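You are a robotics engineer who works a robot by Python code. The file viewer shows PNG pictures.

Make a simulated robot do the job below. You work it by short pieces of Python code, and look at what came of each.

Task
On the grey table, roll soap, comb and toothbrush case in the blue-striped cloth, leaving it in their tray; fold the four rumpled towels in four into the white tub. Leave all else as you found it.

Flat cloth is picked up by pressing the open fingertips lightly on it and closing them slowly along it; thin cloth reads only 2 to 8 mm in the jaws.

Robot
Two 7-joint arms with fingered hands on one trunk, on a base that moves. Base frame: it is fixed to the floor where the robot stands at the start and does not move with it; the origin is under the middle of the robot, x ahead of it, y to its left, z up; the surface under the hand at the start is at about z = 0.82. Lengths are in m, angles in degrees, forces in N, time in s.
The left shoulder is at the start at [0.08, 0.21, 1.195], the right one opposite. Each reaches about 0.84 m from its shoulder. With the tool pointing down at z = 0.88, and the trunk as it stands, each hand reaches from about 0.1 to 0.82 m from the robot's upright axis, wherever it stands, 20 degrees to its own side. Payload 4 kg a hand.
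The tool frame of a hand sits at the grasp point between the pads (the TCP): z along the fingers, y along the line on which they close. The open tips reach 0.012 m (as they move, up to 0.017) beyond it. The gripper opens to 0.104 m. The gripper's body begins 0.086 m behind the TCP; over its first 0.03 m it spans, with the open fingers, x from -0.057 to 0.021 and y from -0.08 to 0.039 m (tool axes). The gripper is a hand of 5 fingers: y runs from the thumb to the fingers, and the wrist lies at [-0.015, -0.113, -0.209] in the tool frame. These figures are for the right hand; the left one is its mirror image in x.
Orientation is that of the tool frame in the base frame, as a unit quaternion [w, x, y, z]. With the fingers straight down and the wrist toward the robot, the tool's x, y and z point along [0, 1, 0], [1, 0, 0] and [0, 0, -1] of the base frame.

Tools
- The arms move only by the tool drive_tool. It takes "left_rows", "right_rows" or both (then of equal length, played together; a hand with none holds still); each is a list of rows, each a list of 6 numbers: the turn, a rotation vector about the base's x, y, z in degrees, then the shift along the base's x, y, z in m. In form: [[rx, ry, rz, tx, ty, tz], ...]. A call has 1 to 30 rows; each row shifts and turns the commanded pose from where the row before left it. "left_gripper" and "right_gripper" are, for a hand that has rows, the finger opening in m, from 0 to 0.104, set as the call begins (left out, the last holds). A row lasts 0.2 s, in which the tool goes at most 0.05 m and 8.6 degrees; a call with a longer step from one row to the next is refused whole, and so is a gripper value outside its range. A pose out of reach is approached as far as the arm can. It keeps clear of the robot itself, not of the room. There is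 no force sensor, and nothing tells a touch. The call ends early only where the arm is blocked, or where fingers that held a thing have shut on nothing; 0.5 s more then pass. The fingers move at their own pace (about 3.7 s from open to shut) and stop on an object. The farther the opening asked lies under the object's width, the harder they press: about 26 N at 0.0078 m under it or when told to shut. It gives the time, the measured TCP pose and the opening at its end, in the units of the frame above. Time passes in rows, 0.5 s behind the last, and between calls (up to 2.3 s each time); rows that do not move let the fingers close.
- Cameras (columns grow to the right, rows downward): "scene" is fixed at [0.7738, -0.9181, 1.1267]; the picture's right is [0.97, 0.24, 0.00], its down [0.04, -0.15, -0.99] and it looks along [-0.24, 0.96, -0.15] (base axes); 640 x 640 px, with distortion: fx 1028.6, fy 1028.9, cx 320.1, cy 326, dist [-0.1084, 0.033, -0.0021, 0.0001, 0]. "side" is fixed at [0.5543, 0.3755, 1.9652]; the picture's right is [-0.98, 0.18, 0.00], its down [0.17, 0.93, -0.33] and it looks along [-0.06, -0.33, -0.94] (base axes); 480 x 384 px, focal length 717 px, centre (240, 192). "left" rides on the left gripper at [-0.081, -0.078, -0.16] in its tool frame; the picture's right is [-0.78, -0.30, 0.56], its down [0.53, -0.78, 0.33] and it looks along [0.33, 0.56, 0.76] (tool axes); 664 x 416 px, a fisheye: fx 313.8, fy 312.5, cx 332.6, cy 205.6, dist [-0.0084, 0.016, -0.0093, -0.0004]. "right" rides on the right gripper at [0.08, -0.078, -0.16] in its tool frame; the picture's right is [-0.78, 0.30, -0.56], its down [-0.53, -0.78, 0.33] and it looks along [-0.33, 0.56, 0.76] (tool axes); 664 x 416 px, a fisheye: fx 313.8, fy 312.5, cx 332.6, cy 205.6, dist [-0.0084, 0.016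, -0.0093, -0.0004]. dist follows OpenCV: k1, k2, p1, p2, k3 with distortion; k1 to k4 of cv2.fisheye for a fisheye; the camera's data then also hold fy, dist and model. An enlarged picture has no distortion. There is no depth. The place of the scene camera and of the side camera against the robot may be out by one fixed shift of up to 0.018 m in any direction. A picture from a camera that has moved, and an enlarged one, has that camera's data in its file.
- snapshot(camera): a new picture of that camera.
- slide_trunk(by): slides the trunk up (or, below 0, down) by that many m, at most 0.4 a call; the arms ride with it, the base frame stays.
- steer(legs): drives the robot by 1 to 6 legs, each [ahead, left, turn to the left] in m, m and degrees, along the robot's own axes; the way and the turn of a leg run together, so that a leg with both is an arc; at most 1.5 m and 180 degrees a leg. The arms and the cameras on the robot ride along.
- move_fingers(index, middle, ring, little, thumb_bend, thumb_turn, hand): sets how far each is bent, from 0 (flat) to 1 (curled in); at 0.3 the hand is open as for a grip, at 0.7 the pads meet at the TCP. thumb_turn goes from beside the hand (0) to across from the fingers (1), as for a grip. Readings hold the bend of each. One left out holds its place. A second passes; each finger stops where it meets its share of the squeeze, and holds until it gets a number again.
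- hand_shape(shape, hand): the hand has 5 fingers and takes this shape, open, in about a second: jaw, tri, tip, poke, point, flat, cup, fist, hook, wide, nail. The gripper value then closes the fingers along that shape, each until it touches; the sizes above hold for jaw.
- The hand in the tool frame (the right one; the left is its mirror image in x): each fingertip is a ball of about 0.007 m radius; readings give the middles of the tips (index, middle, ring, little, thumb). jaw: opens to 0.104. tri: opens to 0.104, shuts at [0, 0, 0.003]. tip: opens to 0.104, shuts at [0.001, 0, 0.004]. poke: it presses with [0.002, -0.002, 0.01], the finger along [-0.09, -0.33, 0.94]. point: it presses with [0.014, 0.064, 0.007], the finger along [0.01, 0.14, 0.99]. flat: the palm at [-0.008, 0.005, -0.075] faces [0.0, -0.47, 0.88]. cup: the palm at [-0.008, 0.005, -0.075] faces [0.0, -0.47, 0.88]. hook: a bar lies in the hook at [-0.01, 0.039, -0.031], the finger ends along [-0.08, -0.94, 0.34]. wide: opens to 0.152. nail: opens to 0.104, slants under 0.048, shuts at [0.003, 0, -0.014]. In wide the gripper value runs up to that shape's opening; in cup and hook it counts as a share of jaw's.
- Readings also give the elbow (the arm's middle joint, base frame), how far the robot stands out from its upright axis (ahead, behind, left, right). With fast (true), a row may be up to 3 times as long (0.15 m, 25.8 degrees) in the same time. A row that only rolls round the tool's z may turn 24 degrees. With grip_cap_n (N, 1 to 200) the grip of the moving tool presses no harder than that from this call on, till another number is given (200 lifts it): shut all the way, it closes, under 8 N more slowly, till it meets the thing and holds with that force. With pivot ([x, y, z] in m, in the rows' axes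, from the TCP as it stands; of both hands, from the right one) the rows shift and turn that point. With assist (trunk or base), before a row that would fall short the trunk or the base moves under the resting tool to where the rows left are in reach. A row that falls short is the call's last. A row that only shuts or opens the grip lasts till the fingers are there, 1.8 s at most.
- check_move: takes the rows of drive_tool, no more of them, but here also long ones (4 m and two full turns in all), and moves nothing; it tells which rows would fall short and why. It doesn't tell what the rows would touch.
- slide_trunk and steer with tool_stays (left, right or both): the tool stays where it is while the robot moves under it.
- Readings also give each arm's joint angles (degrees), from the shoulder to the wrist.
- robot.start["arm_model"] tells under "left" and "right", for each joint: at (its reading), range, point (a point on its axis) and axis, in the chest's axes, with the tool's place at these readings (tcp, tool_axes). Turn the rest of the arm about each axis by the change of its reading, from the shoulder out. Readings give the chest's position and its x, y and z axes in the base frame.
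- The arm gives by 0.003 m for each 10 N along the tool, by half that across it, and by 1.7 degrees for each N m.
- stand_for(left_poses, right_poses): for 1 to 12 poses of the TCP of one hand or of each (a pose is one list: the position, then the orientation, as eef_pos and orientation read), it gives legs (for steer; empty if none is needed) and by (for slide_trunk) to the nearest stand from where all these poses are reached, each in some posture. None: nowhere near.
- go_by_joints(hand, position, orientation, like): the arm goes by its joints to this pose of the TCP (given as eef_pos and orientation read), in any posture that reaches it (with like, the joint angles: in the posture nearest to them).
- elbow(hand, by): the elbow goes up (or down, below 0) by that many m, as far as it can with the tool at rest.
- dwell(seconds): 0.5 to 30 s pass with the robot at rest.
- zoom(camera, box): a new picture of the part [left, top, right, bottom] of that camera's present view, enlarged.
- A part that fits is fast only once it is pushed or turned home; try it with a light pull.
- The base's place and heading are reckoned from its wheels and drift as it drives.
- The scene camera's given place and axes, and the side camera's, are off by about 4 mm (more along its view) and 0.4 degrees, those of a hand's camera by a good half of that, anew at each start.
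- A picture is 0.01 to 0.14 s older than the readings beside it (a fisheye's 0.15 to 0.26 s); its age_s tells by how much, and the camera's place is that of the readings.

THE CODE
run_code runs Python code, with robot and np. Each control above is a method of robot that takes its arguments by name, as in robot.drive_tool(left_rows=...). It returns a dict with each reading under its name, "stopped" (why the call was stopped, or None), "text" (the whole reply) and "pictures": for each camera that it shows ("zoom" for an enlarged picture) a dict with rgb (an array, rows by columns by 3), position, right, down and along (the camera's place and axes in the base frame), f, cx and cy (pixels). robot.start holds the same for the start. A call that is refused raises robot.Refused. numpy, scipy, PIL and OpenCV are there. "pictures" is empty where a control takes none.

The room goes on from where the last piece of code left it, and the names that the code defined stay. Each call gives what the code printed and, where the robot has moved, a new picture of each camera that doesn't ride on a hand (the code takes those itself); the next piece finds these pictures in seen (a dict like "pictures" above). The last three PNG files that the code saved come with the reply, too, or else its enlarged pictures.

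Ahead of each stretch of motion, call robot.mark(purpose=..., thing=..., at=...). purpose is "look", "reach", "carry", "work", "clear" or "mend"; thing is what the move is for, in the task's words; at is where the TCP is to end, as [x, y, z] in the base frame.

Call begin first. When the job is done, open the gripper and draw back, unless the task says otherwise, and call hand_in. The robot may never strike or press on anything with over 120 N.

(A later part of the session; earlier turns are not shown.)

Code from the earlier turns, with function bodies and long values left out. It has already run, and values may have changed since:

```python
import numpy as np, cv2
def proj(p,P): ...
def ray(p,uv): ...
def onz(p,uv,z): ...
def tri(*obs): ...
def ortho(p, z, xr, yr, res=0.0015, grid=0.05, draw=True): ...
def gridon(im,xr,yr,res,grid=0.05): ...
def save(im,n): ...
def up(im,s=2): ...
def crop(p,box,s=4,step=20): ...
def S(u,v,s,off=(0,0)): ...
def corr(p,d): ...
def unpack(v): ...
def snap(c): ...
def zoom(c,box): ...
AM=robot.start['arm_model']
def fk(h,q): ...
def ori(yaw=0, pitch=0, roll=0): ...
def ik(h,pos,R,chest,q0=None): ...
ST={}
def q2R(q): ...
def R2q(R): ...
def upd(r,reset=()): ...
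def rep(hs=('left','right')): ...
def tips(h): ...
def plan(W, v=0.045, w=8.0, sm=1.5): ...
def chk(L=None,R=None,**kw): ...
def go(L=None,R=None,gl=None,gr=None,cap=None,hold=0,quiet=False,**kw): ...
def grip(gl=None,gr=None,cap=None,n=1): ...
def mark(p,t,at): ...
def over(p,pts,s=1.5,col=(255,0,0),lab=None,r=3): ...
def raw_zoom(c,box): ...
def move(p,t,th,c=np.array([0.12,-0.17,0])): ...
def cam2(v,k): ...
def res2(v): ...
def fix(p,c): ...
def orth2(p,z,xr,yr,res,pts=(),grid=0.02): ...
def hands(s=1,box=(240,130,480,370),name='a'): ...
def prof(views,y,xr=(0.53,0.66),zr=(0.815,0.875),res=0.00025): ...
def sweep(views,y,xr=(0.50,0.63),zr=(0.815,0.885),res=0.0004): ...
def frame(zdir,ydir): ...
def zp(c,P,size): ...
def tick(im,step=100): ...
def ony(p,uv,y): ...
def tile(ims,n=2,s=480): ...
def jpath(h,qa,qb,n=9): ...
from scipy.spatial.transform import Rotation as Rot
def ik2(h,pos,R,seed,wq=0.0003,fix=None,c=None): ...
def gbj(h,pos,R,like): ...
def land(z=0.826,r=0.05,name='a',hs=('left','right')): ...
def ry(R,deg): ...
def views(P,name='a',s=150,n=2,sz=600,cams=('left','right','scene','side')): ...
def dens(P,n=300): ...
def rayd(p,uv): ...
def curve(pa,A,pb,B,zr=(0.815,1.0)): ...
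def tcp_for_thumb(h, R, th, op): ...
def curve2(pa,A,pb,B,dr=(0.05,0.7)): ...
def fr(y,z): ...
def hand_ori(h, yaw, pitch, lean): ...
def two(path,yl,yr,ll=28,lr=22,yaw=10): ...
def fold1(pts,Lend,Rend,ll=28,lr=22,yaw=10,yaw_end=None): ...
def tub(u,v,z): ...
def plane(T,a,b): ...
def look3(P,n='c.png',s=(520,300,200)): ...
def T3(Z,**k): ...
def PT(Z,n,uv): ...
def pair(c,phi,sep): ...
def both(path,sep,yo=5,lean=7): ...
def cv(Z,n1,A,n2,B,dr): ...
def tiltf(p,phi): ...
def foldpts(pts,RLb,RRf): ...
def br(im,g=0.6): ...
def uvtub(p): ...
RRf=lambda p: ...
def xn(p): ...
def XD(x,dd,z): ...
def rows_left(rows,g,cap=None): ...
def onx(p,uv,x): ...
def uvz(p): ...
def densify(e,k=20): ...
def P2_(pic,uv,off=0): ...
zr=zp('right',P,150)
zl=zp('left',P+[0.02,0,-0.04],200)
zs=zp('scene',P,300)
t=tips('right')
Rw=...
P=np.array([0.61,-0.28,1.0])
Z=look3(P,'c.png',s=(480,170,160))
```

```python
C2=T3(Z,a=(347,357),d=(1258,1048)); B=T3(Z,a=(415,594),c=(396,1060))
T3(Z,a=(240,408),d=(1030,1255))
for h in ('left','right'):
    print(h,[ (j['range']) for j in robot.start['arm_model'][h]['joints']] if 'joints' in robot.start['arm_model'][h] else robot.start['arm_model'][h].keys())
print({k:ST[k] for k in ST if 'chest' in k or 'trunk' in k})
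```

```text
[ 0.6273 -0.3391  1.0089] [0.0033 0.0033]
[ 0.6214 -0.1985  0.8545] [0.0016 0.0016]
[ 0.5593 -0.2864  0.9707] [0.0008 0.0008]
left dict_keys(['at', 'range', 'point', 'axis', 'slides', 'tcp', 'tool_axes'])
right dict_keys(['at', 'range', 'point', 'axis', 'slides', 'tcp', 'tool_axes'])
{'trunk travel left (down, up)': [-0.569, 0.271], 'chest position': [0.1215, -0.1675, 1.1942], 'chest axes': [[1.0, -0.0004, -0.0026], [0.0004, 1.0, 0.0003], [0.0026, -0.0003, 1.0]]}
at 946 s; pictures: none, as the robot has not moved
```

```python
for h in ('left','right'): print(h,AM[h]['range'])
def marg(h,q): rg=np.array(AM[h]['range']); return np.minimum(q-rg[:,0],rg[:,1]-q).min()
q0=np.array(ST['right_joint angles'])
for P in [(0.63,-0.30,1.165),(0.70,-0.34,1.165),(0.63,-0.42,1.165),(0.70,-0.44,1.165),(0.62,-0.50,1.165)]:
    out=[]
    for yw,pt_,ln in [(0,0,0),(0,0,-25),(-30,0,0),(-30,25,0),(-30,0,-25),(-30,25,-25),(-55,25,0),(0,30,-45),(-20,40,-60)]:
        q,e,el=ik2('right',np.array(P),hand_ori('right',yw,pt_,ln),q0)
        pp,RR_,_=fk('right',q); ae=np.degrees(Rot.from_matrix(RR_@hand_ori('right',yw,pt_,ln).as_matrix().T).magnitude())
        out.append(f"{(yw,pt_,ln)}:{e*1000:.0f}/{ae:.0f}/m{marg('right',q):.0f} el{el[2]:.2f}")
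    print(P,*out,sep='\n   ')
```

```text
left [[-107.0, 107.0], [-66.0, 124.0], [-147.0, 147.0], [2.0, 147.0], [-164.0, 164.0], [-115.0, 115.0], [-172.0, 172.0]]
right [[-107.0, 107.0], [-66.0, 124.0], [-147.0, 147.0], [2.0, 147.0], [-164.0, 164.0], [-115.0, 115.0], [-172.0, 172.0]]
(0.63, -0.3, 1.165)
   (0, 0, 0):0/0/m8 el1.32
   (0, 0, -25):0/0/m1 el1.36
   (-30, 0, 0):0/0/m3 el1.35
   (-30, 25, 0):0/0/m3 el1.35
   (-30, 0, -25):0/0/m0 el1.35
   (-30, 25, -25):3/1/m0 el1.37
   (-55, 25, 0):7/2/m0 el1.37
   (0, 30, -45):0/0/m0 el1.35
   (-20, 40, -60):14/6/m0 el1.38
(0.7, -0.34, 1.165)
   (0, 0, 0):0/0/m13 el1.30
   (0, 0, -25):0/0/m6 el1.33
   (-30, 0, 0):0/0/m8 el1.32
   (-30, 25, 0):0/0/m9 el1.32
   (-30, 0, -25):0/0/m6 el1.33
   (-30, 25, -25):0/0/m5 el1.33
   (-55, 25, 0):0/0/m1 el1.32
   (0, 30, -45):0/0/m8 el1.33
   (-20, 40, -60):0/0/m0 el1.34
(0.63, -0.42, 1.165)
   (0, 0, 0):0/0/m15 el1.28
   (0, 0, -25):0/0/m3 el1.35
   (-30, 0, 0):0/0/m6 el1.33
   (-30, 25, 0):0/0/m8 el1.32
   (-30, 0, -25):0/0/m2 el1.35
   (-30, 25, -25):0/0/m1 el1.36
   (-55, 25, 0):0/0/m3 el1.35
   (0, 30, -45):0/0/m2 el1.36
   (-20, 40, -60):19/1/m0 el1.38
(0.7, -0.44, 1.165)
   (0, 0, 0):0/0/m17 el1.28
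   (0, 0, -25):0/0/m7 el1.33
   (-30, 0, 0):0/0/m10 el1.31
   (-30, 25, 0):0/0/m12 el1.30
   (-30, 0, -25):0/0/m7 el1.33
   (-30, 25, -25):0/0/m7 el1.34
   (-55, 25, 0):0/0/m9 el1.32
   (0, 30, -45):0/0/m7 el1.33
   (-20, 40, -60):0/0/m0 el1.33
(0.62, -0.5, 1.165)
   (0, 0, 0):0/0/m20 el1.26
   (0, 0, -25):0/0/m7 el1.33
   (-30, 0, 0):0/0/m10 el1.31
   (-30, 25, 0):0/0/m15 el1.29
   (-30, 0, -25):0/0/m2 el1.35
   (-30, 25, -25):0/0/m1 el1.36
   (-55, 25, 0):0/0/m4 el1.34
   (0, 30, -45):0/0/m5 el1.34
   (-20, 40, -60):9/1/m0 el1.37
at 946 s; pictures: none, as the robot has not moved
```

```python
Rw=[((0.69,-0.32,1.172),hand_ori('right',-15,2,15)),((0.735,-0.35,1.168),hand_ori('right',-42,2,-8))]
chk(R=Rw,v=0.025,w=6)
r=robot.check_move(right_rows=plan({'right':Rw},v=0.025,w=6)[0]['right'])
if 'every row is in reach' in r['text']:
    mark('work','purple towel',Rw[-1][0])
    go(R=Rw,v=0.025,w=6)
```

```text
12 rows: every row is in reach
right fingertips at the last pose, as now bent (base frame): [[0.74, -0.349, 1.163], [0.729, -0.36, 1.165], [0.716, -0.37, 1.172], [0.709, -0.381, 1.186], [0.726, -0.344, 1.164]]
right [ 0.7355 -0.3492  1.1679] err mm [ 0.5  0.8 -0.1] deg [-0.1  0.1  0. ] open 0.0 q [17, 111, -84, 59, 64, -106, 73] elb [0.461, -0.478, 1.301]
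at 951 s; pictures: scene, side
```

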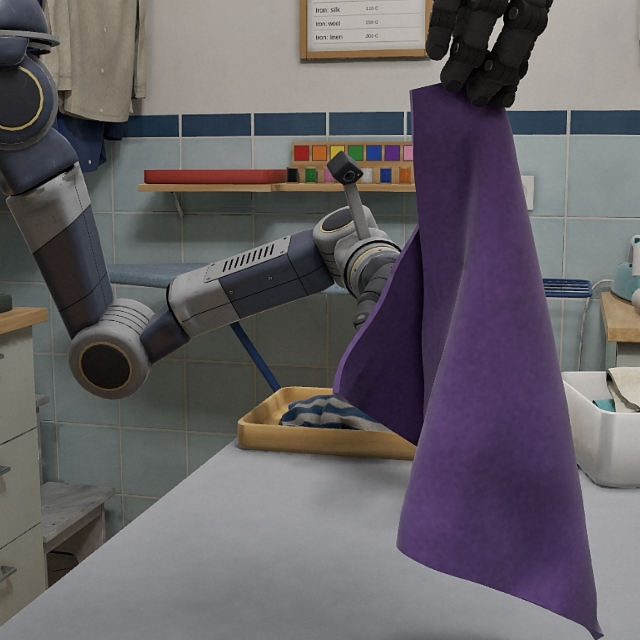

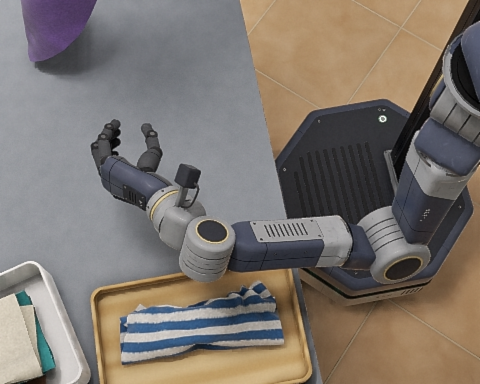

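```python
P=np.array(ST['right_eef_pos'])+[-0.01,0,-0.17]
Z=look3(P,'c.png',s=(620,200,180))
```

```text
at 952 s; pictures: c.png
```

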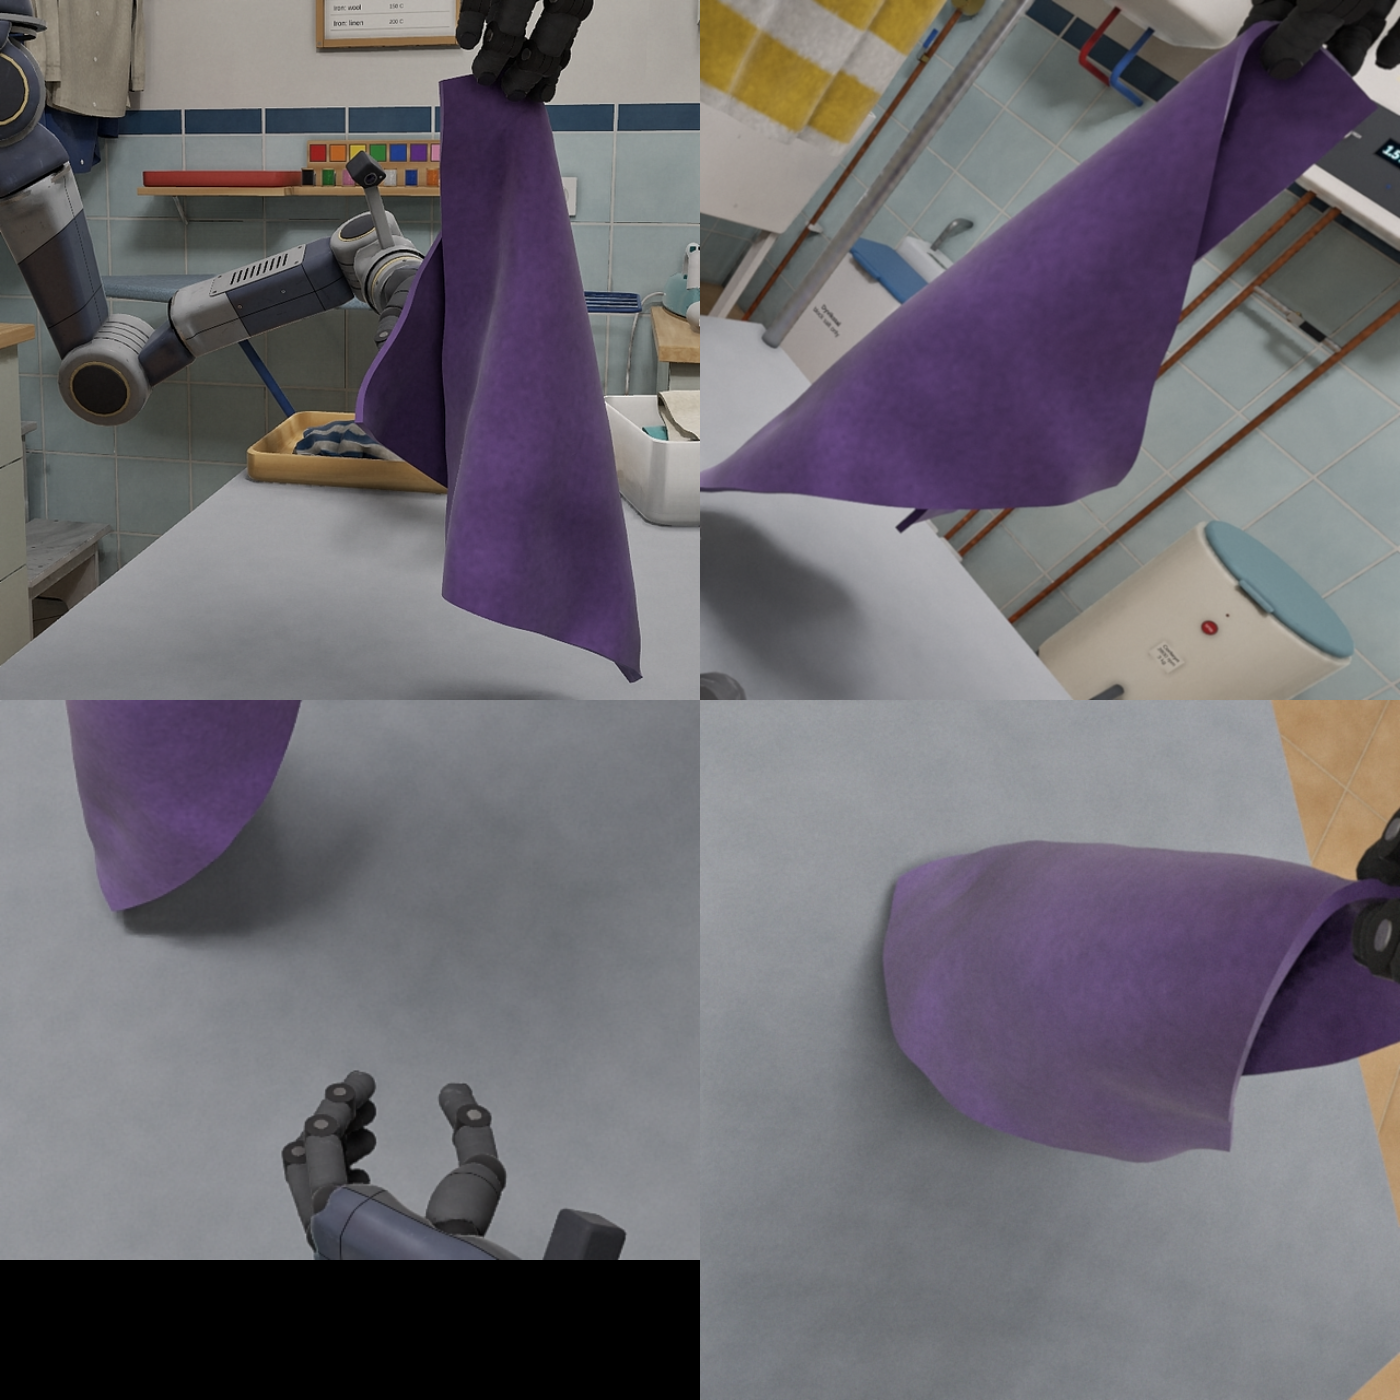

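```python
C2=T3(Z,a=(358,421),d=(1229,1150))
def match(Z,n1,pts,n2,curve,k=8):
    E_=densify(np.array(curve,float),k)
    for q in pts:
        res=[tri(PT(Z,n1,q),PT(Z,n2,p)) for p in E_]; e=np.array([np.max(r[1]) for r in res])
        idx=[i for i in range(len(e)) if e[i]<=e[max(i-1,0)] and e[i]<=e[min(i+1,len(e)-1)]]; idx=sorted(idx,key=lambda i:e[i])[:2]
        print(q,[(E_[i].round().tolist(),res[i][0].round(3).tolist(),round(float(e[i])*1000,1)) for i in idx])
print('held edge'); match(Z,'a',[(361,390),(372,360),(390,330),(410,290),(435,245)],'d',[(1229,1150),(1233,1110),(1240,1070),(1255,1020),(1280,965),(1310,920),(1345,890)])
print('lower edge'); match(Z,'a',[(375,437),(400,456),(420,470),(440,485)],'d',[(1229,1150),(1190,1150),(1140,1162),(1090,1152),(1040,1142),(985,1125),(940,1095),(900,1055)])
print('lower edge b'); match(Z,'b',[(1120,485),(1070,502),(1000,506),(930,506)],'d',[(1229,1150),(1190,1150),(1140,1162),(1090,1152),(1040,1142),(985,1125),(940,1095),(900,1055),(884,970)])
T3(Z,a=(442,596),b=(900,528))
T3(Z,a=(441,81),b=(1376,104)); print(tips('right').round(3))
```

```text
[ 0.6517 -0.3696  0.9998] [0.0034 0.0034]
held edge
(361, 390) [([1230.0, 1140.0], [0.655, -0.365, 1.014], 0.1)]
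(372, 360) [([1230.0, 1140.0], [0.66, -0.358, 1.028], 0.1)]
(390, 330) [([1231.0, 1130.0], [0.667, -0.351, 1.044], 0.3), ([1232.0, 1125.0], [0.668, -0.352, 1.044], 0.3)]
(410, 290) [([1232.0, 1115.0], [0.677, -0.343, 1.064], 0.1)]
(435, 245) [([1236.0, 1095.0], [0.688, -0.334, 1.087], 0.1)]
lower edge
(375, 437) [([1134.0, 1161.0], [0.657, -0.34, 0.984], 0.4), ([1128.0, 1160.0], [0.658, -0.338, 0.983], 0.4)]
(400, 456) [([1071.0, 1148.0], [0.668, -0.323, 0.969], 0.1)]
(420, 470) [([1019.0, 1136.0], [0.678, -0.309, 0.958], 0.4)]
(440, 485) [([979.0, 1121.0], [0.687, -0.299, 0.948], 0.0)]
lower edge b
(1120, 485) [([1224.0, 1150.0], [0.65, -0.367, 1.003], 0.0)]
(1070, 502) [([1159.0, 1158.0], [0.655, -0.347, 0.988], 0.0)]
(1000, 506) [([1071.0, 1148.0], [0.668, -0.322, 0.972], 0.4)]
(930, 506) [([999.0, 1129.0], [0.683, -0.303, 0.956], 0.6), ([992.0, 1127.0], [0.684, -0.301, 0.956], 0.6)]
[ 0.7019 -0.3609  0.9069] [0.0037 0.0037]
[ 0.6957 -0.3717  1.1671] [0.0004 0.0004]
[[ 0.74  -0.348  1.164]
 [ 0.729 -0.359  1.166]
 [ 0.716 -0.369  1.172]
 [ 0.709 -0.38   1.187]
 [ 0.727 -0.344  1.163]]
at 952 s; pictures: none, as the robot has not moved
```

```python
def ikq(h,P,R,q0,c=None):
    q,e,el=ik2(h,np.array(P,float),R,q0,c=c); pp,RR_,J=fk(h,q); ae=np.degrees(Rot.from_matrix(RR_@R.as_matrix().T).magnitude())
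    return q,e,ae,el
qr=np.array(ST['right_joint angles']); ql=np.array(ST['left_joint angles'])
for P in [(0.72,-0.30,1.165),(0.74,-0.36,1.165),(0.72,-0.42,1.165),(0.76,-0.42,1.165)]:
    print(P)
    for yw,pt_,ln in [(-75,0,-10),(-75,-15,-10),(-90,-15,-5),(-90,-25,-15),(-100,-20,0),(-90,10,0)]:
        q,e,ae,el=ikq('right',P,hand_ori('right',yw,pt_,ln),qr); print('   R',(yw,pt_,ln),f'{e*1000:.0f}/{ae:.0f} m{marg("right",q):.0f}',q.round().astype(int).tolist(),el.round(2))
for P in [(0.65,-0.26,1.0),(0.67,-0.32,1.0),(0.66,-0.38,1.0)]:
    print(P)
    for hd,ln in [(70,84),(90,84),(90,60),(110,60),(130,55),(110,84)]:
        q,e,ae,el=ikq('left',P,hand_ori('left',-hd,0,ln),ql); print('   L',(hd,ln),f'{e*1000:.0f}/{ae:.0f} m{marg("left",q):.0f}',q.round().astype(int).tolist(),el.round(2))
```

```text
(0.72, -0.3, 1.165)
   R (-75, 0, -10) 0/0 m0 [-9, 116, -126, 26, 96, -115, 91] [ 0.46 -0.35  1.34]
   R (-75, -15, -10) 0/0 m0 [-3, 116, -115, 23, 100, -115, 87] [ 0.47 -0.38  1.33]
   R (-90, -15, -5) 0/0 m0 [-3, 117, -120, 25, 108, -115, 106] [ 0.46 -0.38  1.34]
   R (-90, -25, -15) 6/3 m0 [-5, 117, -147, 16, 140, -115, 92] [ 0.46 -0.37  1.35]
   R (-100, -20, 0) 0/0 m0 [5, 116, -103, 33, 101, -115, 124] [ 0.46 -0.42  1.33]
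   R (-90, 10, 0) 0/0 m0 [-17, 117, -147, 27, 107, -115, 109] [ 0.45 -0.31  1.35]
(0.74, -0.36, 1.165)
   R (-75, 0, -10) 0/0 m0 [-1, 112, -107, 25, 77, -115, 85] [ 0.47 -0.39  1.31]
   R (-75, -15, -10) 0/0 m0 [1, 112, -101, 17, 82, -115, 78] [ 0.48 -0.4   1.31]
   R (-90, -15, -5) 0/0 m0 [2, 114, -111, 19, 96, -115, 97] [ 0.47 -0.41  1.32]
   R (-90, -25, -15) 8/4 m0 [0, 114, -147, 10, 136, -115, 84] [ 0.47 -0.39  1.33]
   R (-100, -20, 0) 0/0 m0 [9, 114, -98, 28, 92, -115, 114] [ 0.47 -0.44  1.32]
   R (-90, 10, 0) 0/0 m0 [-6, 114, -126, 28, 87, -115, 105] [ 0.47 -0.37  1.33]
(0.72, -0.42, 1.165)
   R (-75, 0, -10) 0/0 m0 [14, 114, -101, 41, 76, -115, 87] [ 0.46 -0.46  1.32]
   R (-75, -15, -10) 0/0 m0 [16, 113, -95, 33, 83, -115, 80] [ 0.46 -0.47  1.31]
   R (-90, -15, -5) 0/0 m0 [17, 115, -100, 34, 91, -115, 98] [ 0.45 -0.47  1.32]
   R (-90, -25, -15) 2/1 m0 [7, 116, -147, 14, 136, -115, 78] [ 0.46 -0.42  1.34]
   R (-100, -20, 0) 0/0 m0 [22, 114, -92, 39, 91, -115, 114] [ 0.45 -0.5   1.32]
   R (-90, 10, 0) 0/0 m0 [10, 118, -114, 45, 82, -115, 109] [ 0.45 -0.44  1.34]
(0.76, -0.42, 1.165)
   R (-75, 0, -10) 0/0 m2 [3, 108, -92, 19, 58, -113, 75] [ 0.48 -0.41  1.29]
   R (-75, -15, -10) 1/0 m0 [-1, 109, -87, 2, 62, -111, 64] [ 0.48 -0.39  1.29]
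   R (-90, -15, -5) 0/0 m1 [0, 110, -86, 3, 63, -113, 81] [ 0.48 -0.4   1.29]
   R (-90, -25, -15) 16/5 m0 [3, 110, -122, 2, 107, -115, 75] [ 0.48 -0.41  1.31]
   R (-100, -20, 0) 0/0 m0 [9, 110, -84, 16, 72, -115, 101] [ 0.48 -0.44  1.29]
   R (-90, 10, 0) 0/0 m0 [2, 109, -103, 25, 61, -115, 97] [ 0.48 -0.41  1.3 ]
(0.65, -0.26, 1.0)
   L (70, 84) 0/0 m13 [79, -53, -95, 78, 41, 41, -5] [ 0.13 -0.19  1.01]
   L (90, 84) 0/0 m0 [-51, 43, -20, 54, -73, -104, 172] [ 0.33 -0.1   0.96]
   L (90, 60) 0/0 m0 [106, -52, -147, 59, -93, -92, 146] [ 0.25 -0.18  1.  ]
   L (110, 60) 11/4 m0 [107, -66, -129, 39, -112, -101, 164] [ 0.26 -0.22  1.06]
   L (130, 55) 45/15 m0 [107, -66, -130, 42, -107, -108, 169] [ 0.26 -0.22  1.06]
   L (110, 84) 19/9 m0 [107, -56, -141, 41, -114, -100, 172] [ 0.26 -0.19  1.01]
(0.67, -0.32, 1.0)
   L (70, 84) 0/0 m8 [88, -58, -102, 60, 34, 49, 1] [ 0.17 -0.21  1.03]
   L (90, 84) 0/0 m0 [105, -66, -109, 27, 31, 85, 9] [ 0.25 -0.22  1.07]
   L (90, 60) 3/1 m0 [107, -66, -134, 37, -108, -89, 157] [ 0.26 -0.22  1.06]
   L (110, 60) 19/7 m0 [-61, 76, 25, 13, -87, -107, 172] [ 0.33 -0.21  1.1 ]
   L (130, 55) 67/23 m0 [107, -66, -135, 38, -101, -104, 172] [ 0.26 -0.22  1.06]
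   L (110, 84) 34/14 m0 [-63, 61, 10, 27, -89, -105, 172] [ 0.31 -0.19  1.03]
(0.66, -0.38, 1.0)
   L (70, 84) 0/0 m29 [-57, 49, -17, 43, 108, 86, -5] [ 0.32 -0.13  0.98]
   L (90, 84) 15/5 m0 [107, -66, -128, 19, 48, 89, 8] [ 0.26 -0.22  1.06]
   L (90, 60) 4/2 m0 [-63, 79, -4, 2, 120, 98, -5] [ 0.33 -0.22  1.12]
   L (110, 60) 51/17 m0 [107, -66, -145, 31, 82, 98, -10] [ 0.27 -0.22  1.06]
   L (130, 55) 83/28 m0 [107, -66, -145, 34, 89, 105, -5] [ 0.27 -0.22  1.06]
   L (110, 84) 49/17 m0 [107, -66, -133, 20, 56, 98, 8] [ 0.26 -0.22  1.06]
at 952 s; pictures: none, as the robot has not moved
```

```python
for dz in (0,0.08,0.14):
    c=np.array(ST['chest position'])+[0,0,dz]
    for P in [(0.70,-0.34,1.16),(0.73,-0.38,1.16)]:
        for yw,pt_,ln in [(-115,-15,0),(-115,-25,0),(-115,0,0),(-130,-20,0)]:
            q,e,ae,el=ikq('right',P,hand_ori('right',yw,pt_,ln),qr,c=c); print(dz,P,(yw,pt_,ln),f'{e*1000:.0f}/{ae:.0f} m{marg("right",q):.0f}',q.round().astype(int).tolist(),el.round(2))
Rw=[((0.735,-0.37,1.162),hand_ori('right',-75,-12,0)),((0.73,-0.38,1.16),hand_ori('right',-115,-22,3))]
chk(R=Rw,v=0.025,w=7)
for hd in (45,55,65):
    Rl=hand_ori('left',-hd,0,80); zt=Rl.apply([0,0,1]); G_=np.array([0.685,-0.315,0.995])
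    chk(L=[(G_-0.06*zt,Rl),(G_,Rl)])
```

```text
0 (0.7, -0.34, 1.16) (-115, -15, 0) 0/0 m0 [7, 122, -121, 38, 117, -115, 136] [ 0.45 -0.42  1.36]
0 (0.7, -0.34, 1.16) (-115, -25, 0) 0/0 m0 [19, 116, -93, 46, 104, -115, 142] [ 0.45 -0.48  1.33]
0 (0.7, -0.34, 1.16) (-115, 0, 0) 7/4 m0 [-5, 123, -147, 35, 125, -115, 131] [ 0.44 -0.37  1.37]
0 (0.7, -0.34, 1.16) (-130, -20, 0) 0/0 m0 [10, 121, -117, 38, 121, -115, 151] [ 0.45 -0.44  1.36]
0 (0.73, -0.38, 1.16) (-115, -15, 0) 0/0 m0 [5, 118, -127, 25, 115, -115, 124] [ 0.46 -0.42  1.34]
0 (0.73, -0.38, 1.16) (-115, -25, 0) 0/0 m0 [17, 114, -95, 34, 98, -115, 131] [ 0.46 -0.47  1.32]
0 (0.73, -0.38, 1.16) (-115, 0, 0) 8/5 m0 [-4, 118, -147, 25, 120, -115, 122] [ 0.46 -0.37  1.35]
0 (0.73, -0.38, 1.16) (-130, -20, 0) 0/0 m0 [6, 118, -129, 24, 125, -115, 139] [ 0.45 -0.42  1.35]
0.08 (0.7, -0.34, 1.16) (-115, -15, 0) 0/0 m0 [14, 107, -97, 48, 95, -115, 145] [ 0.47 -0.47  1.36]
0.08 (0.7, -0.34, 1.16) (-115, -25, 0) 0/0 m0 [22, 100, -79, 56, 86, -115, 148] [ 0.47 -0.51  1.32]
0.08 (0.7, -0.34, 1.16) (-115, 0, 0) 0/0 m0 [-3, 112, -136, 34, 116, -115, 136] [ 0.47 -0.37  1.4 ]
0.08 (0.7, -0.34, 1.16) (-130, -20, 0) 0/0 m0 [17, 105, -92, 48, 97, -115, 161] [ 0.47 -0.48  1.35]
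0.08 (0.73, -0.38, 1.16) (-115, -15, 0) 0/0 m0 [13, 104, -94, 37, 87, -115, 135] [ 0.48 -0.46  1.35]
0.08 (0.73, -0.38, 1.16) (-115, -25, 0) 0/0 m0 [21, 98, -76, 46, 78, -115, 137] [ 0.47 -0.5   1.31]
0.08 (0.73, -0.38, 1.16) (-115, 0, 0) 0/0 m0 [-3, 107, -138, 21, 111, -115, 126] [ 0.48 -0.37  1.38]
0.08 (0.73, -0.38, 1.16) (-130, -20, 0) 0/0 m0 [16, 104, -92, 37, 91, -115, 150] [ 0.47 -0.47  1.35]
0.14 (0.7, -0.34, 1.16) (-115, -15, 0) 0/0 m0 [16, 95, -87, 52, 81, -115, 148] [ 0.48 -0.48  1.36]
0.14 (0.7, -0.34, 1.16) (-115, -25, 0) 0/0 m2 [23, 90, -75, 60, 76, -113, 150] [ 0.47 -0.51  1.33]
0.14 (0.7, -0.34, 1.16) (-115, 0, 0) 0/0 m0 [1, 102, -117, 37, 98, -115, 143] [ 0.49 -0.4   1.41]
0.14 (0.7, -0.34, 1.16) (-130, -20, 0) 0/0 m0 [18, 93, -82, 53, 83, -115, 163] [ 0.48 -0.49  1.35]
0.14 (0.73, -0.38, 1.16) (-115, -15, 0) 0/0 m0 [15, 93, -81, 42, 71, -115, 137] [ 0.48 -0.47  1.35]
0.14 (0.73, -0.38, 1.16) (-115, -25, 0) 0/0 m4 [23, 91, -76, 50, 74, -111, 139] [ 0.47 -0.51  1.33]
0.14 (0.73, -0.38, 1.16) (-115, 0, 0) 0/0 m0 [1, 98, -112, 26, 86, -115, 132] [ 0.49 -0.4   1.39]
0.14 (0.73, -0.38, 1.16) (-130, -20, 0) 0/0 m0 [17, 92, -78, 42, 75, -115, 152] [ 0.48 -0.48  1.34]
13 rows: right hand would fall short: row 10, 11, 12 (row 10: the arm would meet the robot's body; short by 0.002 m and 6.0 degrees; another posture of the arm reaches the last pose; with assist the robot looks for a place from which the rows are in reach)
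right fingertips at the last pose, as now bent (base frame): [[0.734, -0.383, 1.155], [0.72, -0.375, 1.155], [0.705, -0.366, 1.159], [0.688, -0.366, 1.168], [0.734, -0.369, 1.16]]
10 rows: every row is in reach
left fingertips at the last pose, as now bent (base frame): [[0.703, -0.304, 1.002], [0.701, -0.302, 0.986], [0.697, -0.296, 0.971], [0.688, -0.284, 0.957], [0.67, -0.334, 0.997]]
12 rows: every row is in reach
left fingertips at the last pose, as now bent (base frame): [[0.701, -0.301, 1.002], [0.698, -0.299, 0.986], [0.693, -0.294, 0.971], [0.683, -0.284, 0.957], [0.673, -0.336, 0.997]]
13 rows: every row is in reach
left fingertips at the last pose, as now bent (base frame): [[0.698, -0.298, 1.002], [0.696, -0.297, 0.985], [0.69, -0.293, 0.97], [0.678, -0.285, 0.956], [0.677, -0.338, 0.996]]
at 955 s; pictures: scene, side
```

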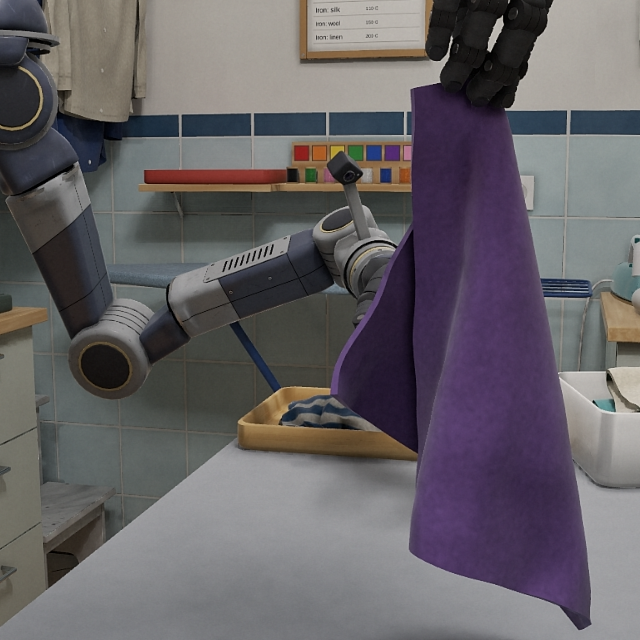

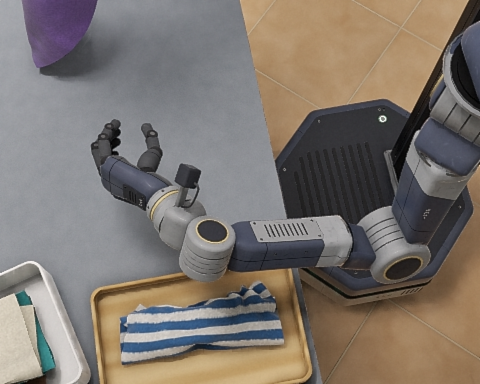

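```python
def okp(**W):
    rows,ps=plan(W,v=0.06,w=12,sm=1); r=robot.check_move(**{h+'_rows':x for h,x in rows.items()}); return len(next(iter(rows.values()))),r['text'].split('\n')[0][:170]
for P in [(0.73,-0.38,1.16),(0.72,-0.44,1.155)]:
    for o in [(-90,-15,-5),(-90,-10,-15),(-100,-15,0),(-100,-5,5),(-110,-10,10),(-85,0,-20)]:
        print(P,o,okp(right=[(P,hand_ori('right',*o))]))
```

```text
(0.73, -0.38, 1.16) (-90, -15, -5) (6, "right hand would fall short: row 5, 6 (row 5: the arm would meet the robot's body; short by 0.003 m and 5.0 degrees; another posture of the arm reaches the last pose; wit")
(0.73, -0.38, 1.16) (-90, -10, -15) (6, "right hand would fall short: row 4, 5, 6 (row 4: the arm would meet the robot's body; short by 0.002 m and 3.0 degrees; the last pose is in reach with the trunk moved by ")
(0.73, -0.38, 1.16) (-100, -15, 0) (7, "right hand would fall short: row 6, 7 (row 6: the arm would meet the robot's body; short by 0.006 m and 12.0 degrees; another posture of the arm reaches the last pose; wi")
(0.73, -0.38, 1.16) (-100, -5, 5) (7, "right hand would fall short: row 5, 6, 7 (row 5: the arm would meet the robot's body; short by 0.003 m and 5.0 degrees; another posture of the arm reaches the last pose; ")
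(0.73, -0.38, 1.16) (-110, -10, 10) (8, "right hand would fall short: row 6, 7, 8 (row 6: the arm would meet the robot's body; short by 0.005 m and 11.0 degrees; another posture of the arm reaches the last pose;")
(0.73, -0.38, 1.16) (-85, 0, -20) (5, 'right hand would fall short: row 5 (row 5: joint 3, 6 at its end (1 is at the shoulder); short by 0.004 m and 8.0 degrees; the last pose is in reach with the trunk moved ')
(0.72, -0.44, 1.155) (-90, -15, -5) (6, "right hand would fall short: row 6 (row 6: the arm would meet the robot's body; short by 0.012 m and 7.0 degrees; another posture of the arm reaches the last pose; with a")
(0.72, -0.44, 1.155) (-90, -10, -15) (6, "right hand would fall short: row 4, 5, 6 (row 4: the arm would meet the robot's body; short by 0.005 m and 2.0 degrees; another posture of the arm reaches the last pose; ")
(0.72, -0.44, 1.155) (-100, -15, 0) (7, "right hand would fall short: row 6, 7 (row 6: the arm would meet the robot's body; short by 0.014 m and 9.0 degrees; another posture of the arm reaches the last pose; wit")
(0.72, -0.44, 1.155) (-100, -5, 5) (7, "right hand would fall short: row 6, 7 (row 6: the arm would meet the robot's body; short by 0.018 m and 12.0 degrees; another posture of the arm reaches the last pose; wi")
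(0.72, -0.44, 1.155) (-110, -10, 10) (8, "right hand would fall short: row 6, 7, 8 (row 6: the arm would meet the robot's body; short by 0.01 m and 8.0 degrees; another posture of the arm reaches the last pose; w")
(0.72, -0.44, 1.155) (-85, 0, -20) (5, "right hand would fall short: row 4, 5 (row 4: the arm would meet the robot's body; short by 0.022 m and 11.0 degrees; another posture of the arm reaches the last pose; wi")
at 955 s; pictures: scene, side
```

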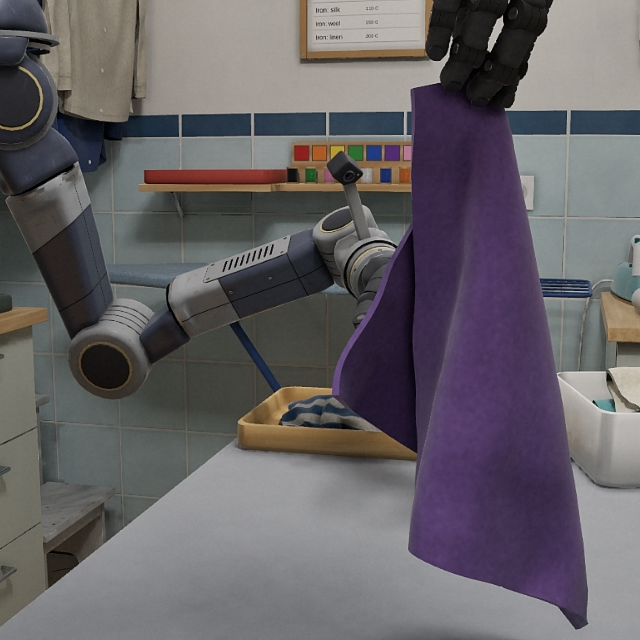

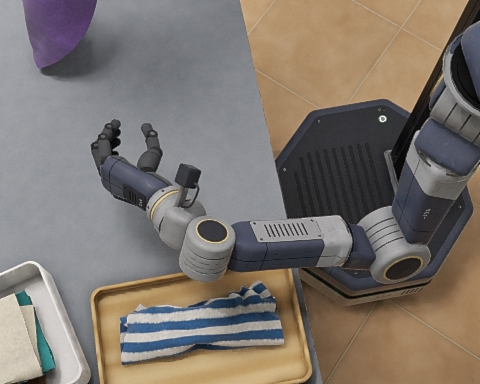

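```python
mark('work','purple towel',(0.73,-0.38,1.16))
r=robot.slide_trunk(by=0.12,tool_stays='both'); upd(r); rep(); print(ST['chest position'])
for P in [(0.73,-0.38,1.162)]:
    for o in [(-115,-15,0),(-115,-22,3),(-105,-10,-5),(-125,-20,0)]:
        print(P,o,okp(right=[(P,hand_ori('right',*o))]))
```

```text
left [ 0.6386 -0.0902  0.9863] err mm [-1.4 -0.2  1.3] deg [-0.2  0.3 -0.2] open 0.0302 q [43, 20, -42, 74, 88, -64, -12] elb [0.255, 0.114, 1.027]
right [ 0.7358 -0.3495  1.1669] err mm [ 0.8  0.5 -1.1] deg [-0.1  0.   0.1] open 0.0 q [20, 99, -90, 69, 59, -99, 84] elb [0.47, -0.497, 1.362]
[0.1222, -0.1669, 1.3138]
(0.73, -0.38, 1.162) (-115, -15, 0) (8, 'every row is in reach')
(0.73, -0.38, 1.162) (-115, -22, 3) (8, 'every row is in reach')
(0.73, -0.38, 1.162) (-105, -10, -5) (7, 'every row is in reach')
(0.73, -0.38, 1.162) (-125, -20, 0) (9, 'every row is in reach')
at 957 s; pictures: scene, side
```

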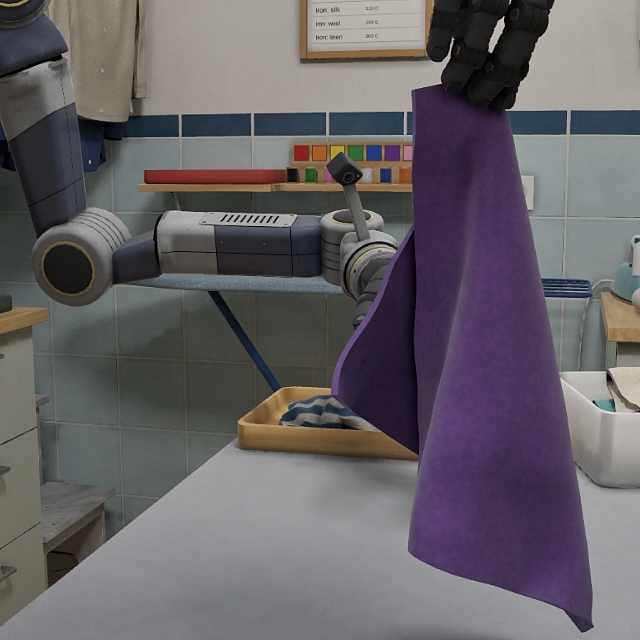

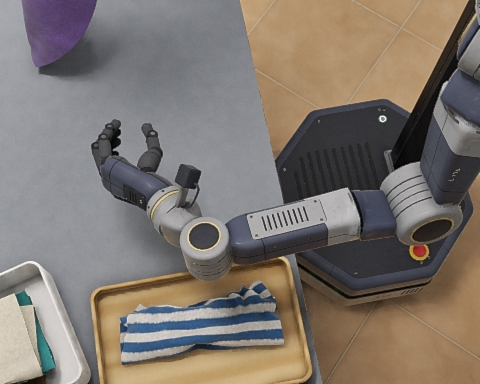

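```python
Rw=[((0.73,-0.365,1.165),hand_ori('right',-120,-15,0))]
Lw=[((0.61,-0.225,0.995),hand_ori('left',-48,0,78))]
print(okp(left=Lw,right=Rw))
rows,_=plan({'left':Lw,'right':Rw},w=6); r=robot.check_move(left_rows=rows['left'],right_rows=rows['right']); print(r['text'][:300])
if r['text'].startswith('every row'):
    mark('reach','purple towel',Lw[-1][0])
    go(L=Lw,R=Rw,w=6,gl=0.034)
```

```text
(8, 'every row is in reach')
every row is in reach
left fingertips at the last pose, as now bent (base frame): [[0.628, -0.213, 1.002], [0.625, -0.21, 0.985], [0.621, -0.205, 0.97], [0.611, -0.193, 0.957], [0.596, -0.244, 0.996]]
right fingertips at the last pose, as now bent (base frame): [[0.733, -0.369, 1.16], [0.72, -0.36, 
left [ 0.6089 -0.2257  0.9968] err mm [-1.1 -0.7  1.8] deg [-0.   0.  -0.3] open 0.0336 q [70, 1, -122, 89, 102, 47, -14] elb [0.188, 0.065, 1.014]
right [ 0.7304 -0.3644  1.1644] err mm [ 0.4  0.6 -0.6] deg [-0.2  0.5  0.1] open 0.0 q [12, 99, -89, 37, 81, -116, 142] elb [0.485, -0.457, 1.36]
at 963 s; pictures: scene, side
```

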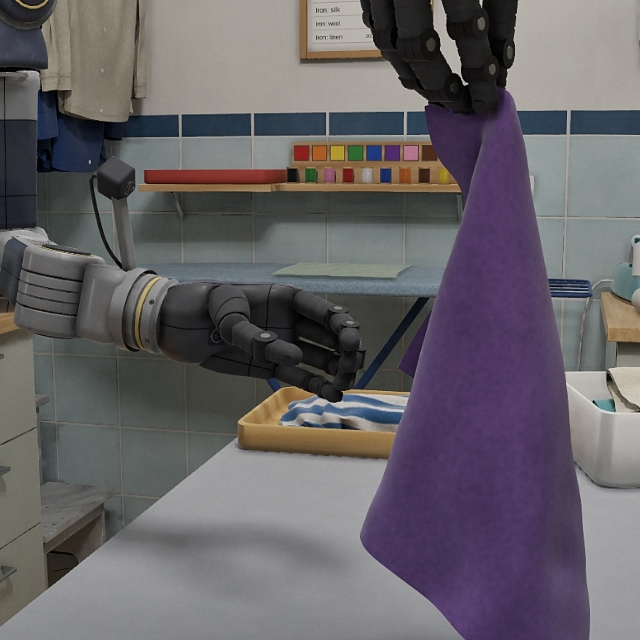

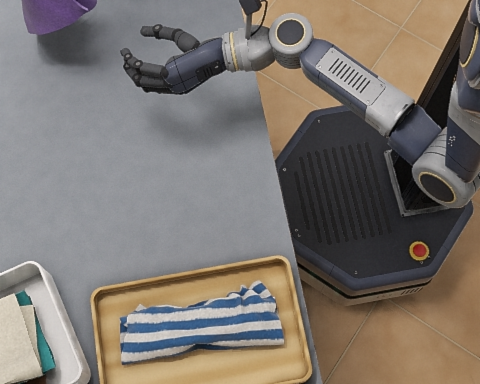

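```python
P=np.array([0.68,-0.29,1.0])
Z=look3(P,'c.png',s=(420,200,180))
```

```text
at 964 s; pictures: c.png
```

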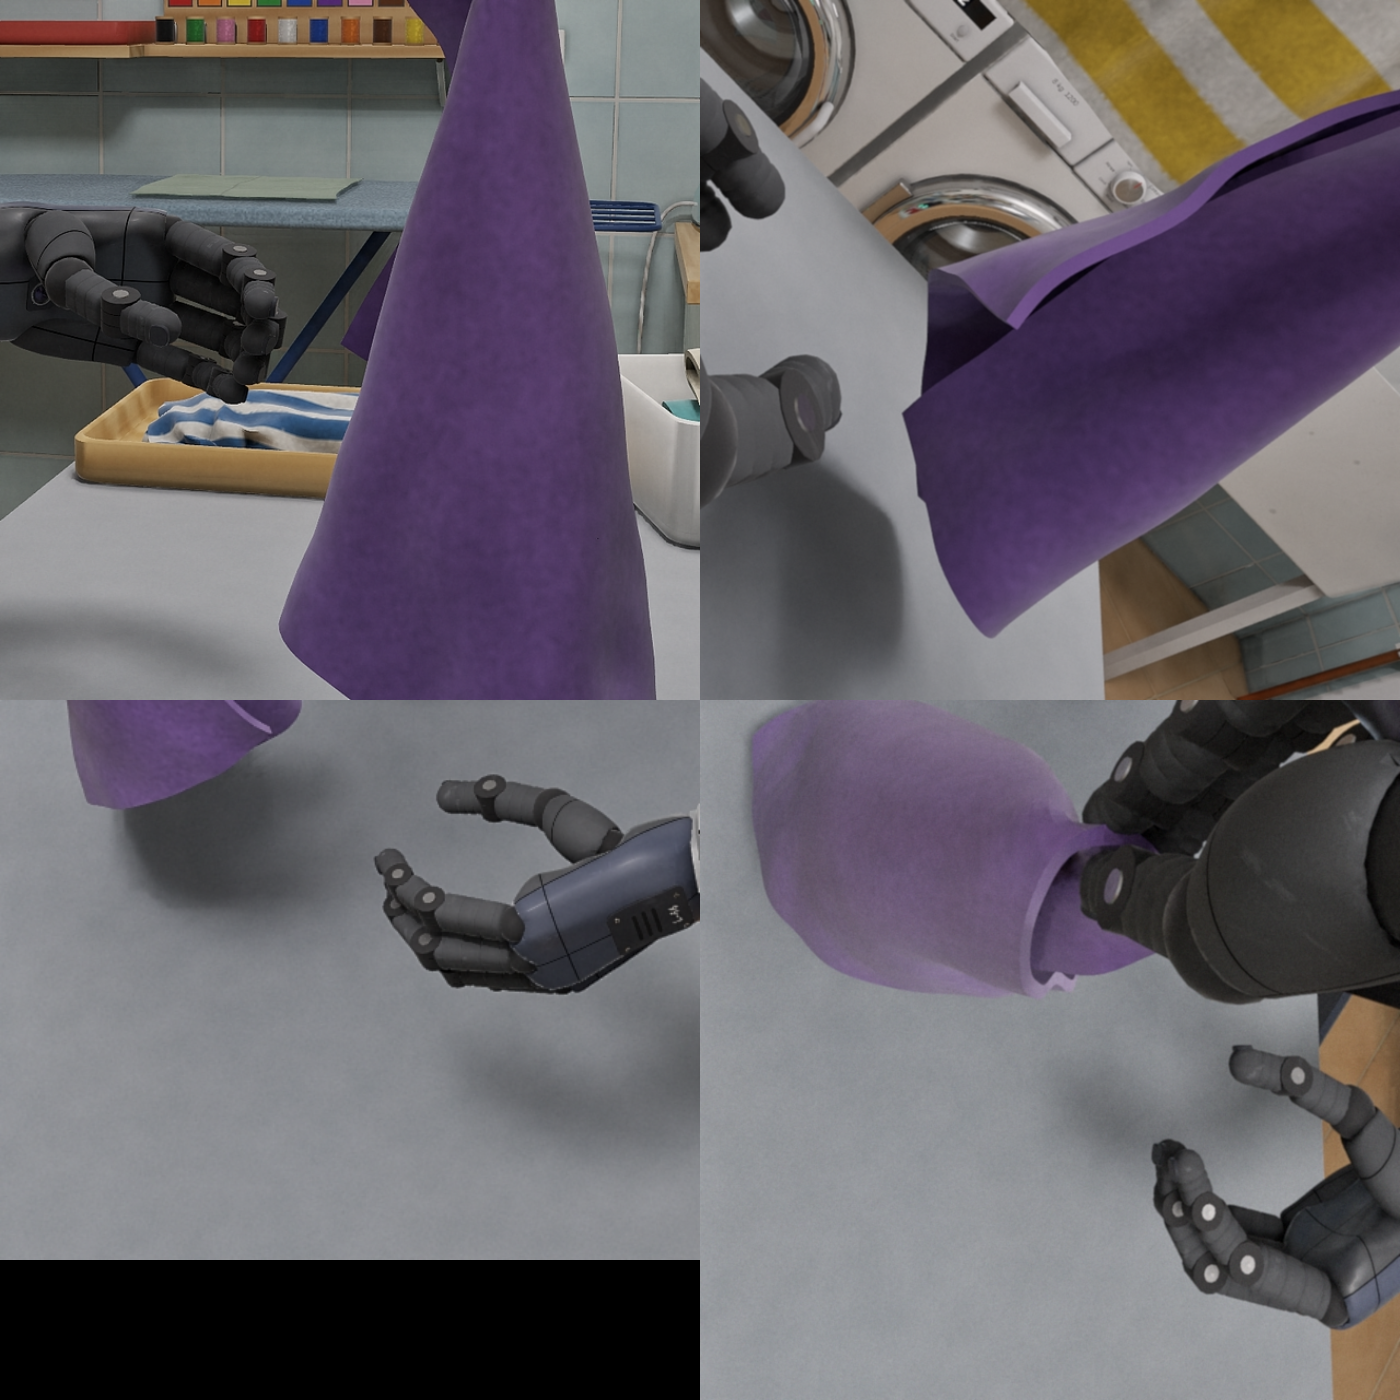

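```python
C2=T3(Z,a=(343,345),b=(1015,325),c=(270,731),d=(1074,986))
T3(Z,b=(1015,325),c=(270,731))
T3(Z,b=(1015,325),d=(1074,986))
print('lower edge'); match(Z,'b',[(995,312),(975,293),(955,276)],'c',[(270,733),(245,752),(215,775),(170,792),(120,808),(90,802)])
print('held edge'); match(Z,'b',[(1035,298),(1070,268),(1120,240)],'c',[(270,731),(250,718),(230,702)])
match(Z,'b',[(1035,298),(1070,268),(1120,240),(1180,208),(1230,165)],'d',[(1074,986),(1060,978),(1045,990),(1030,975),(1027,940)])
print('other corner dist ray', onz(*PT(Z,'b',(904,413)),0.90), onz(*PT(Z,'b',(992,636)),0.90))
print(tips('left').round(3))
```

```text
[ 0.6796 -0.2961  1.0024] [0.0009 0.0023 0.0018 0.0044]
[ 0.6792 -0.2985  1.0015] [0.0002 0.0002]
[ 0.6808 -0.2954  1.0015] [0.0033 0.0033]
lower edge
(995, 312) [([254.0, 745.0], [0.689, -0.296, 0.995], 0.2), ([90.0, 802.0], [0.784, -0.327, 0.944], 12.4)]
(975, 293) [([230.0, 764.0], [0.703, -0.293, 0.988], 0.2), ([90.0, 802.0], [0.784, -0.32, 0.946], 7.2)]
(955, 276) [([198.0, 781.0], [0.721, -0.292, 0.978], 0.0), ([90.0, 802.0], [0.783, -0.313, 0.947], 2.3)]
held edge
(1035, 298) [([262.0, 726.0], [0.681, -0.295, 1.011], 0.1)]
(1070, 268) [([245.0, 714.0], [0.688, -0.296, 1.023], 0.1)]
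(1120, 240) [([230.0, 702.0], [0.692, -0.297, 1.037], 2.2)]
(1035, 298) [([1029.0, 962.0], [0.702, -0.305, 1.002], 0.2), ([1062.0, 979.0], [0.689, -0.298, 1.008], 0.9)]
(1070, 268) [([1074.0, 986.0], [0.69, -0.297, 1.022], 0.1), ([1072.0, 985.0], [0.691, -0.298, 1.021], 0.1)]
(1120, 240) [([1056.0, 981.0], [0.702, -0.303, 1.035], 0.1), ([1030.0, 971.0], [0.712, -0.308, 1.032], 0.1)]
(1180, 208) [([1074.0, 986.0], [0.703, -0.305, 1.054], 0.1), ([1056.0, 981.0], [0.709, -0.307, 1.052], 0.1)]
(1230, 165) [([1045.0, 990.0], [0.719, -0.309, 1.069], 0.0), ([1074.0, 986.0], [0.71, -0.307, 1.07], 2.1)]
other corner dist ray [ 0.75441211 -0.34220202  0.9       ] [ 0.69461638 -0.40404867  0.9       ]
[[ 0.629 -0.211  1.001]
 [ 0.627 -0.209  0.985]
 [ 0.621 -0.204  0.971]
 [ 0.612 -0.192  0.957]
 [ 0.594 -0.246  0.996]]
at 964 s; pictures: none, as the robot has not moved
```

```python
Rl=hand_ori('left',-64,0,85); G_=np.array([0.6975,-0.296,1.007])
Lw=[((0.652,-0.284,1.005),hand_ori('left',-60,0,84)),(G_,Rl)]
rows,_=plan({'left':Lw},v=[0.035,0.02]); r=robot.check_move(left_rows=rows['left']); print(r['text'][:400])
if r['text'].startswith('every row'):
    mark('reach','purple towel',G_)
    go(L=Lw,v=[0.035,0.02])
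    Z=look3(G_,'c.png',s=(250,130,120))
```

```text
every row is in reach
left fingertips at the last pose, as now bent (base frame): [[0.711, -0.277, 1.014], [0.71, -0.276, 0.998], [0.706, -0.273, 0.982], [0.695, -0.265, 0.967], [0.688, -0.32, 1.009]]
left [ 0.6967 -0.2965  1.0085] err mm [-0.8 -0.5  1.5] deg [-0.3 -0.1 -0.3] open 0.0336 q [100, -39, -120, 50, 47, 48, 14] elb [0.213, -0.138, 1.075]
at 969 s; pictures: scene, side, c.png
```

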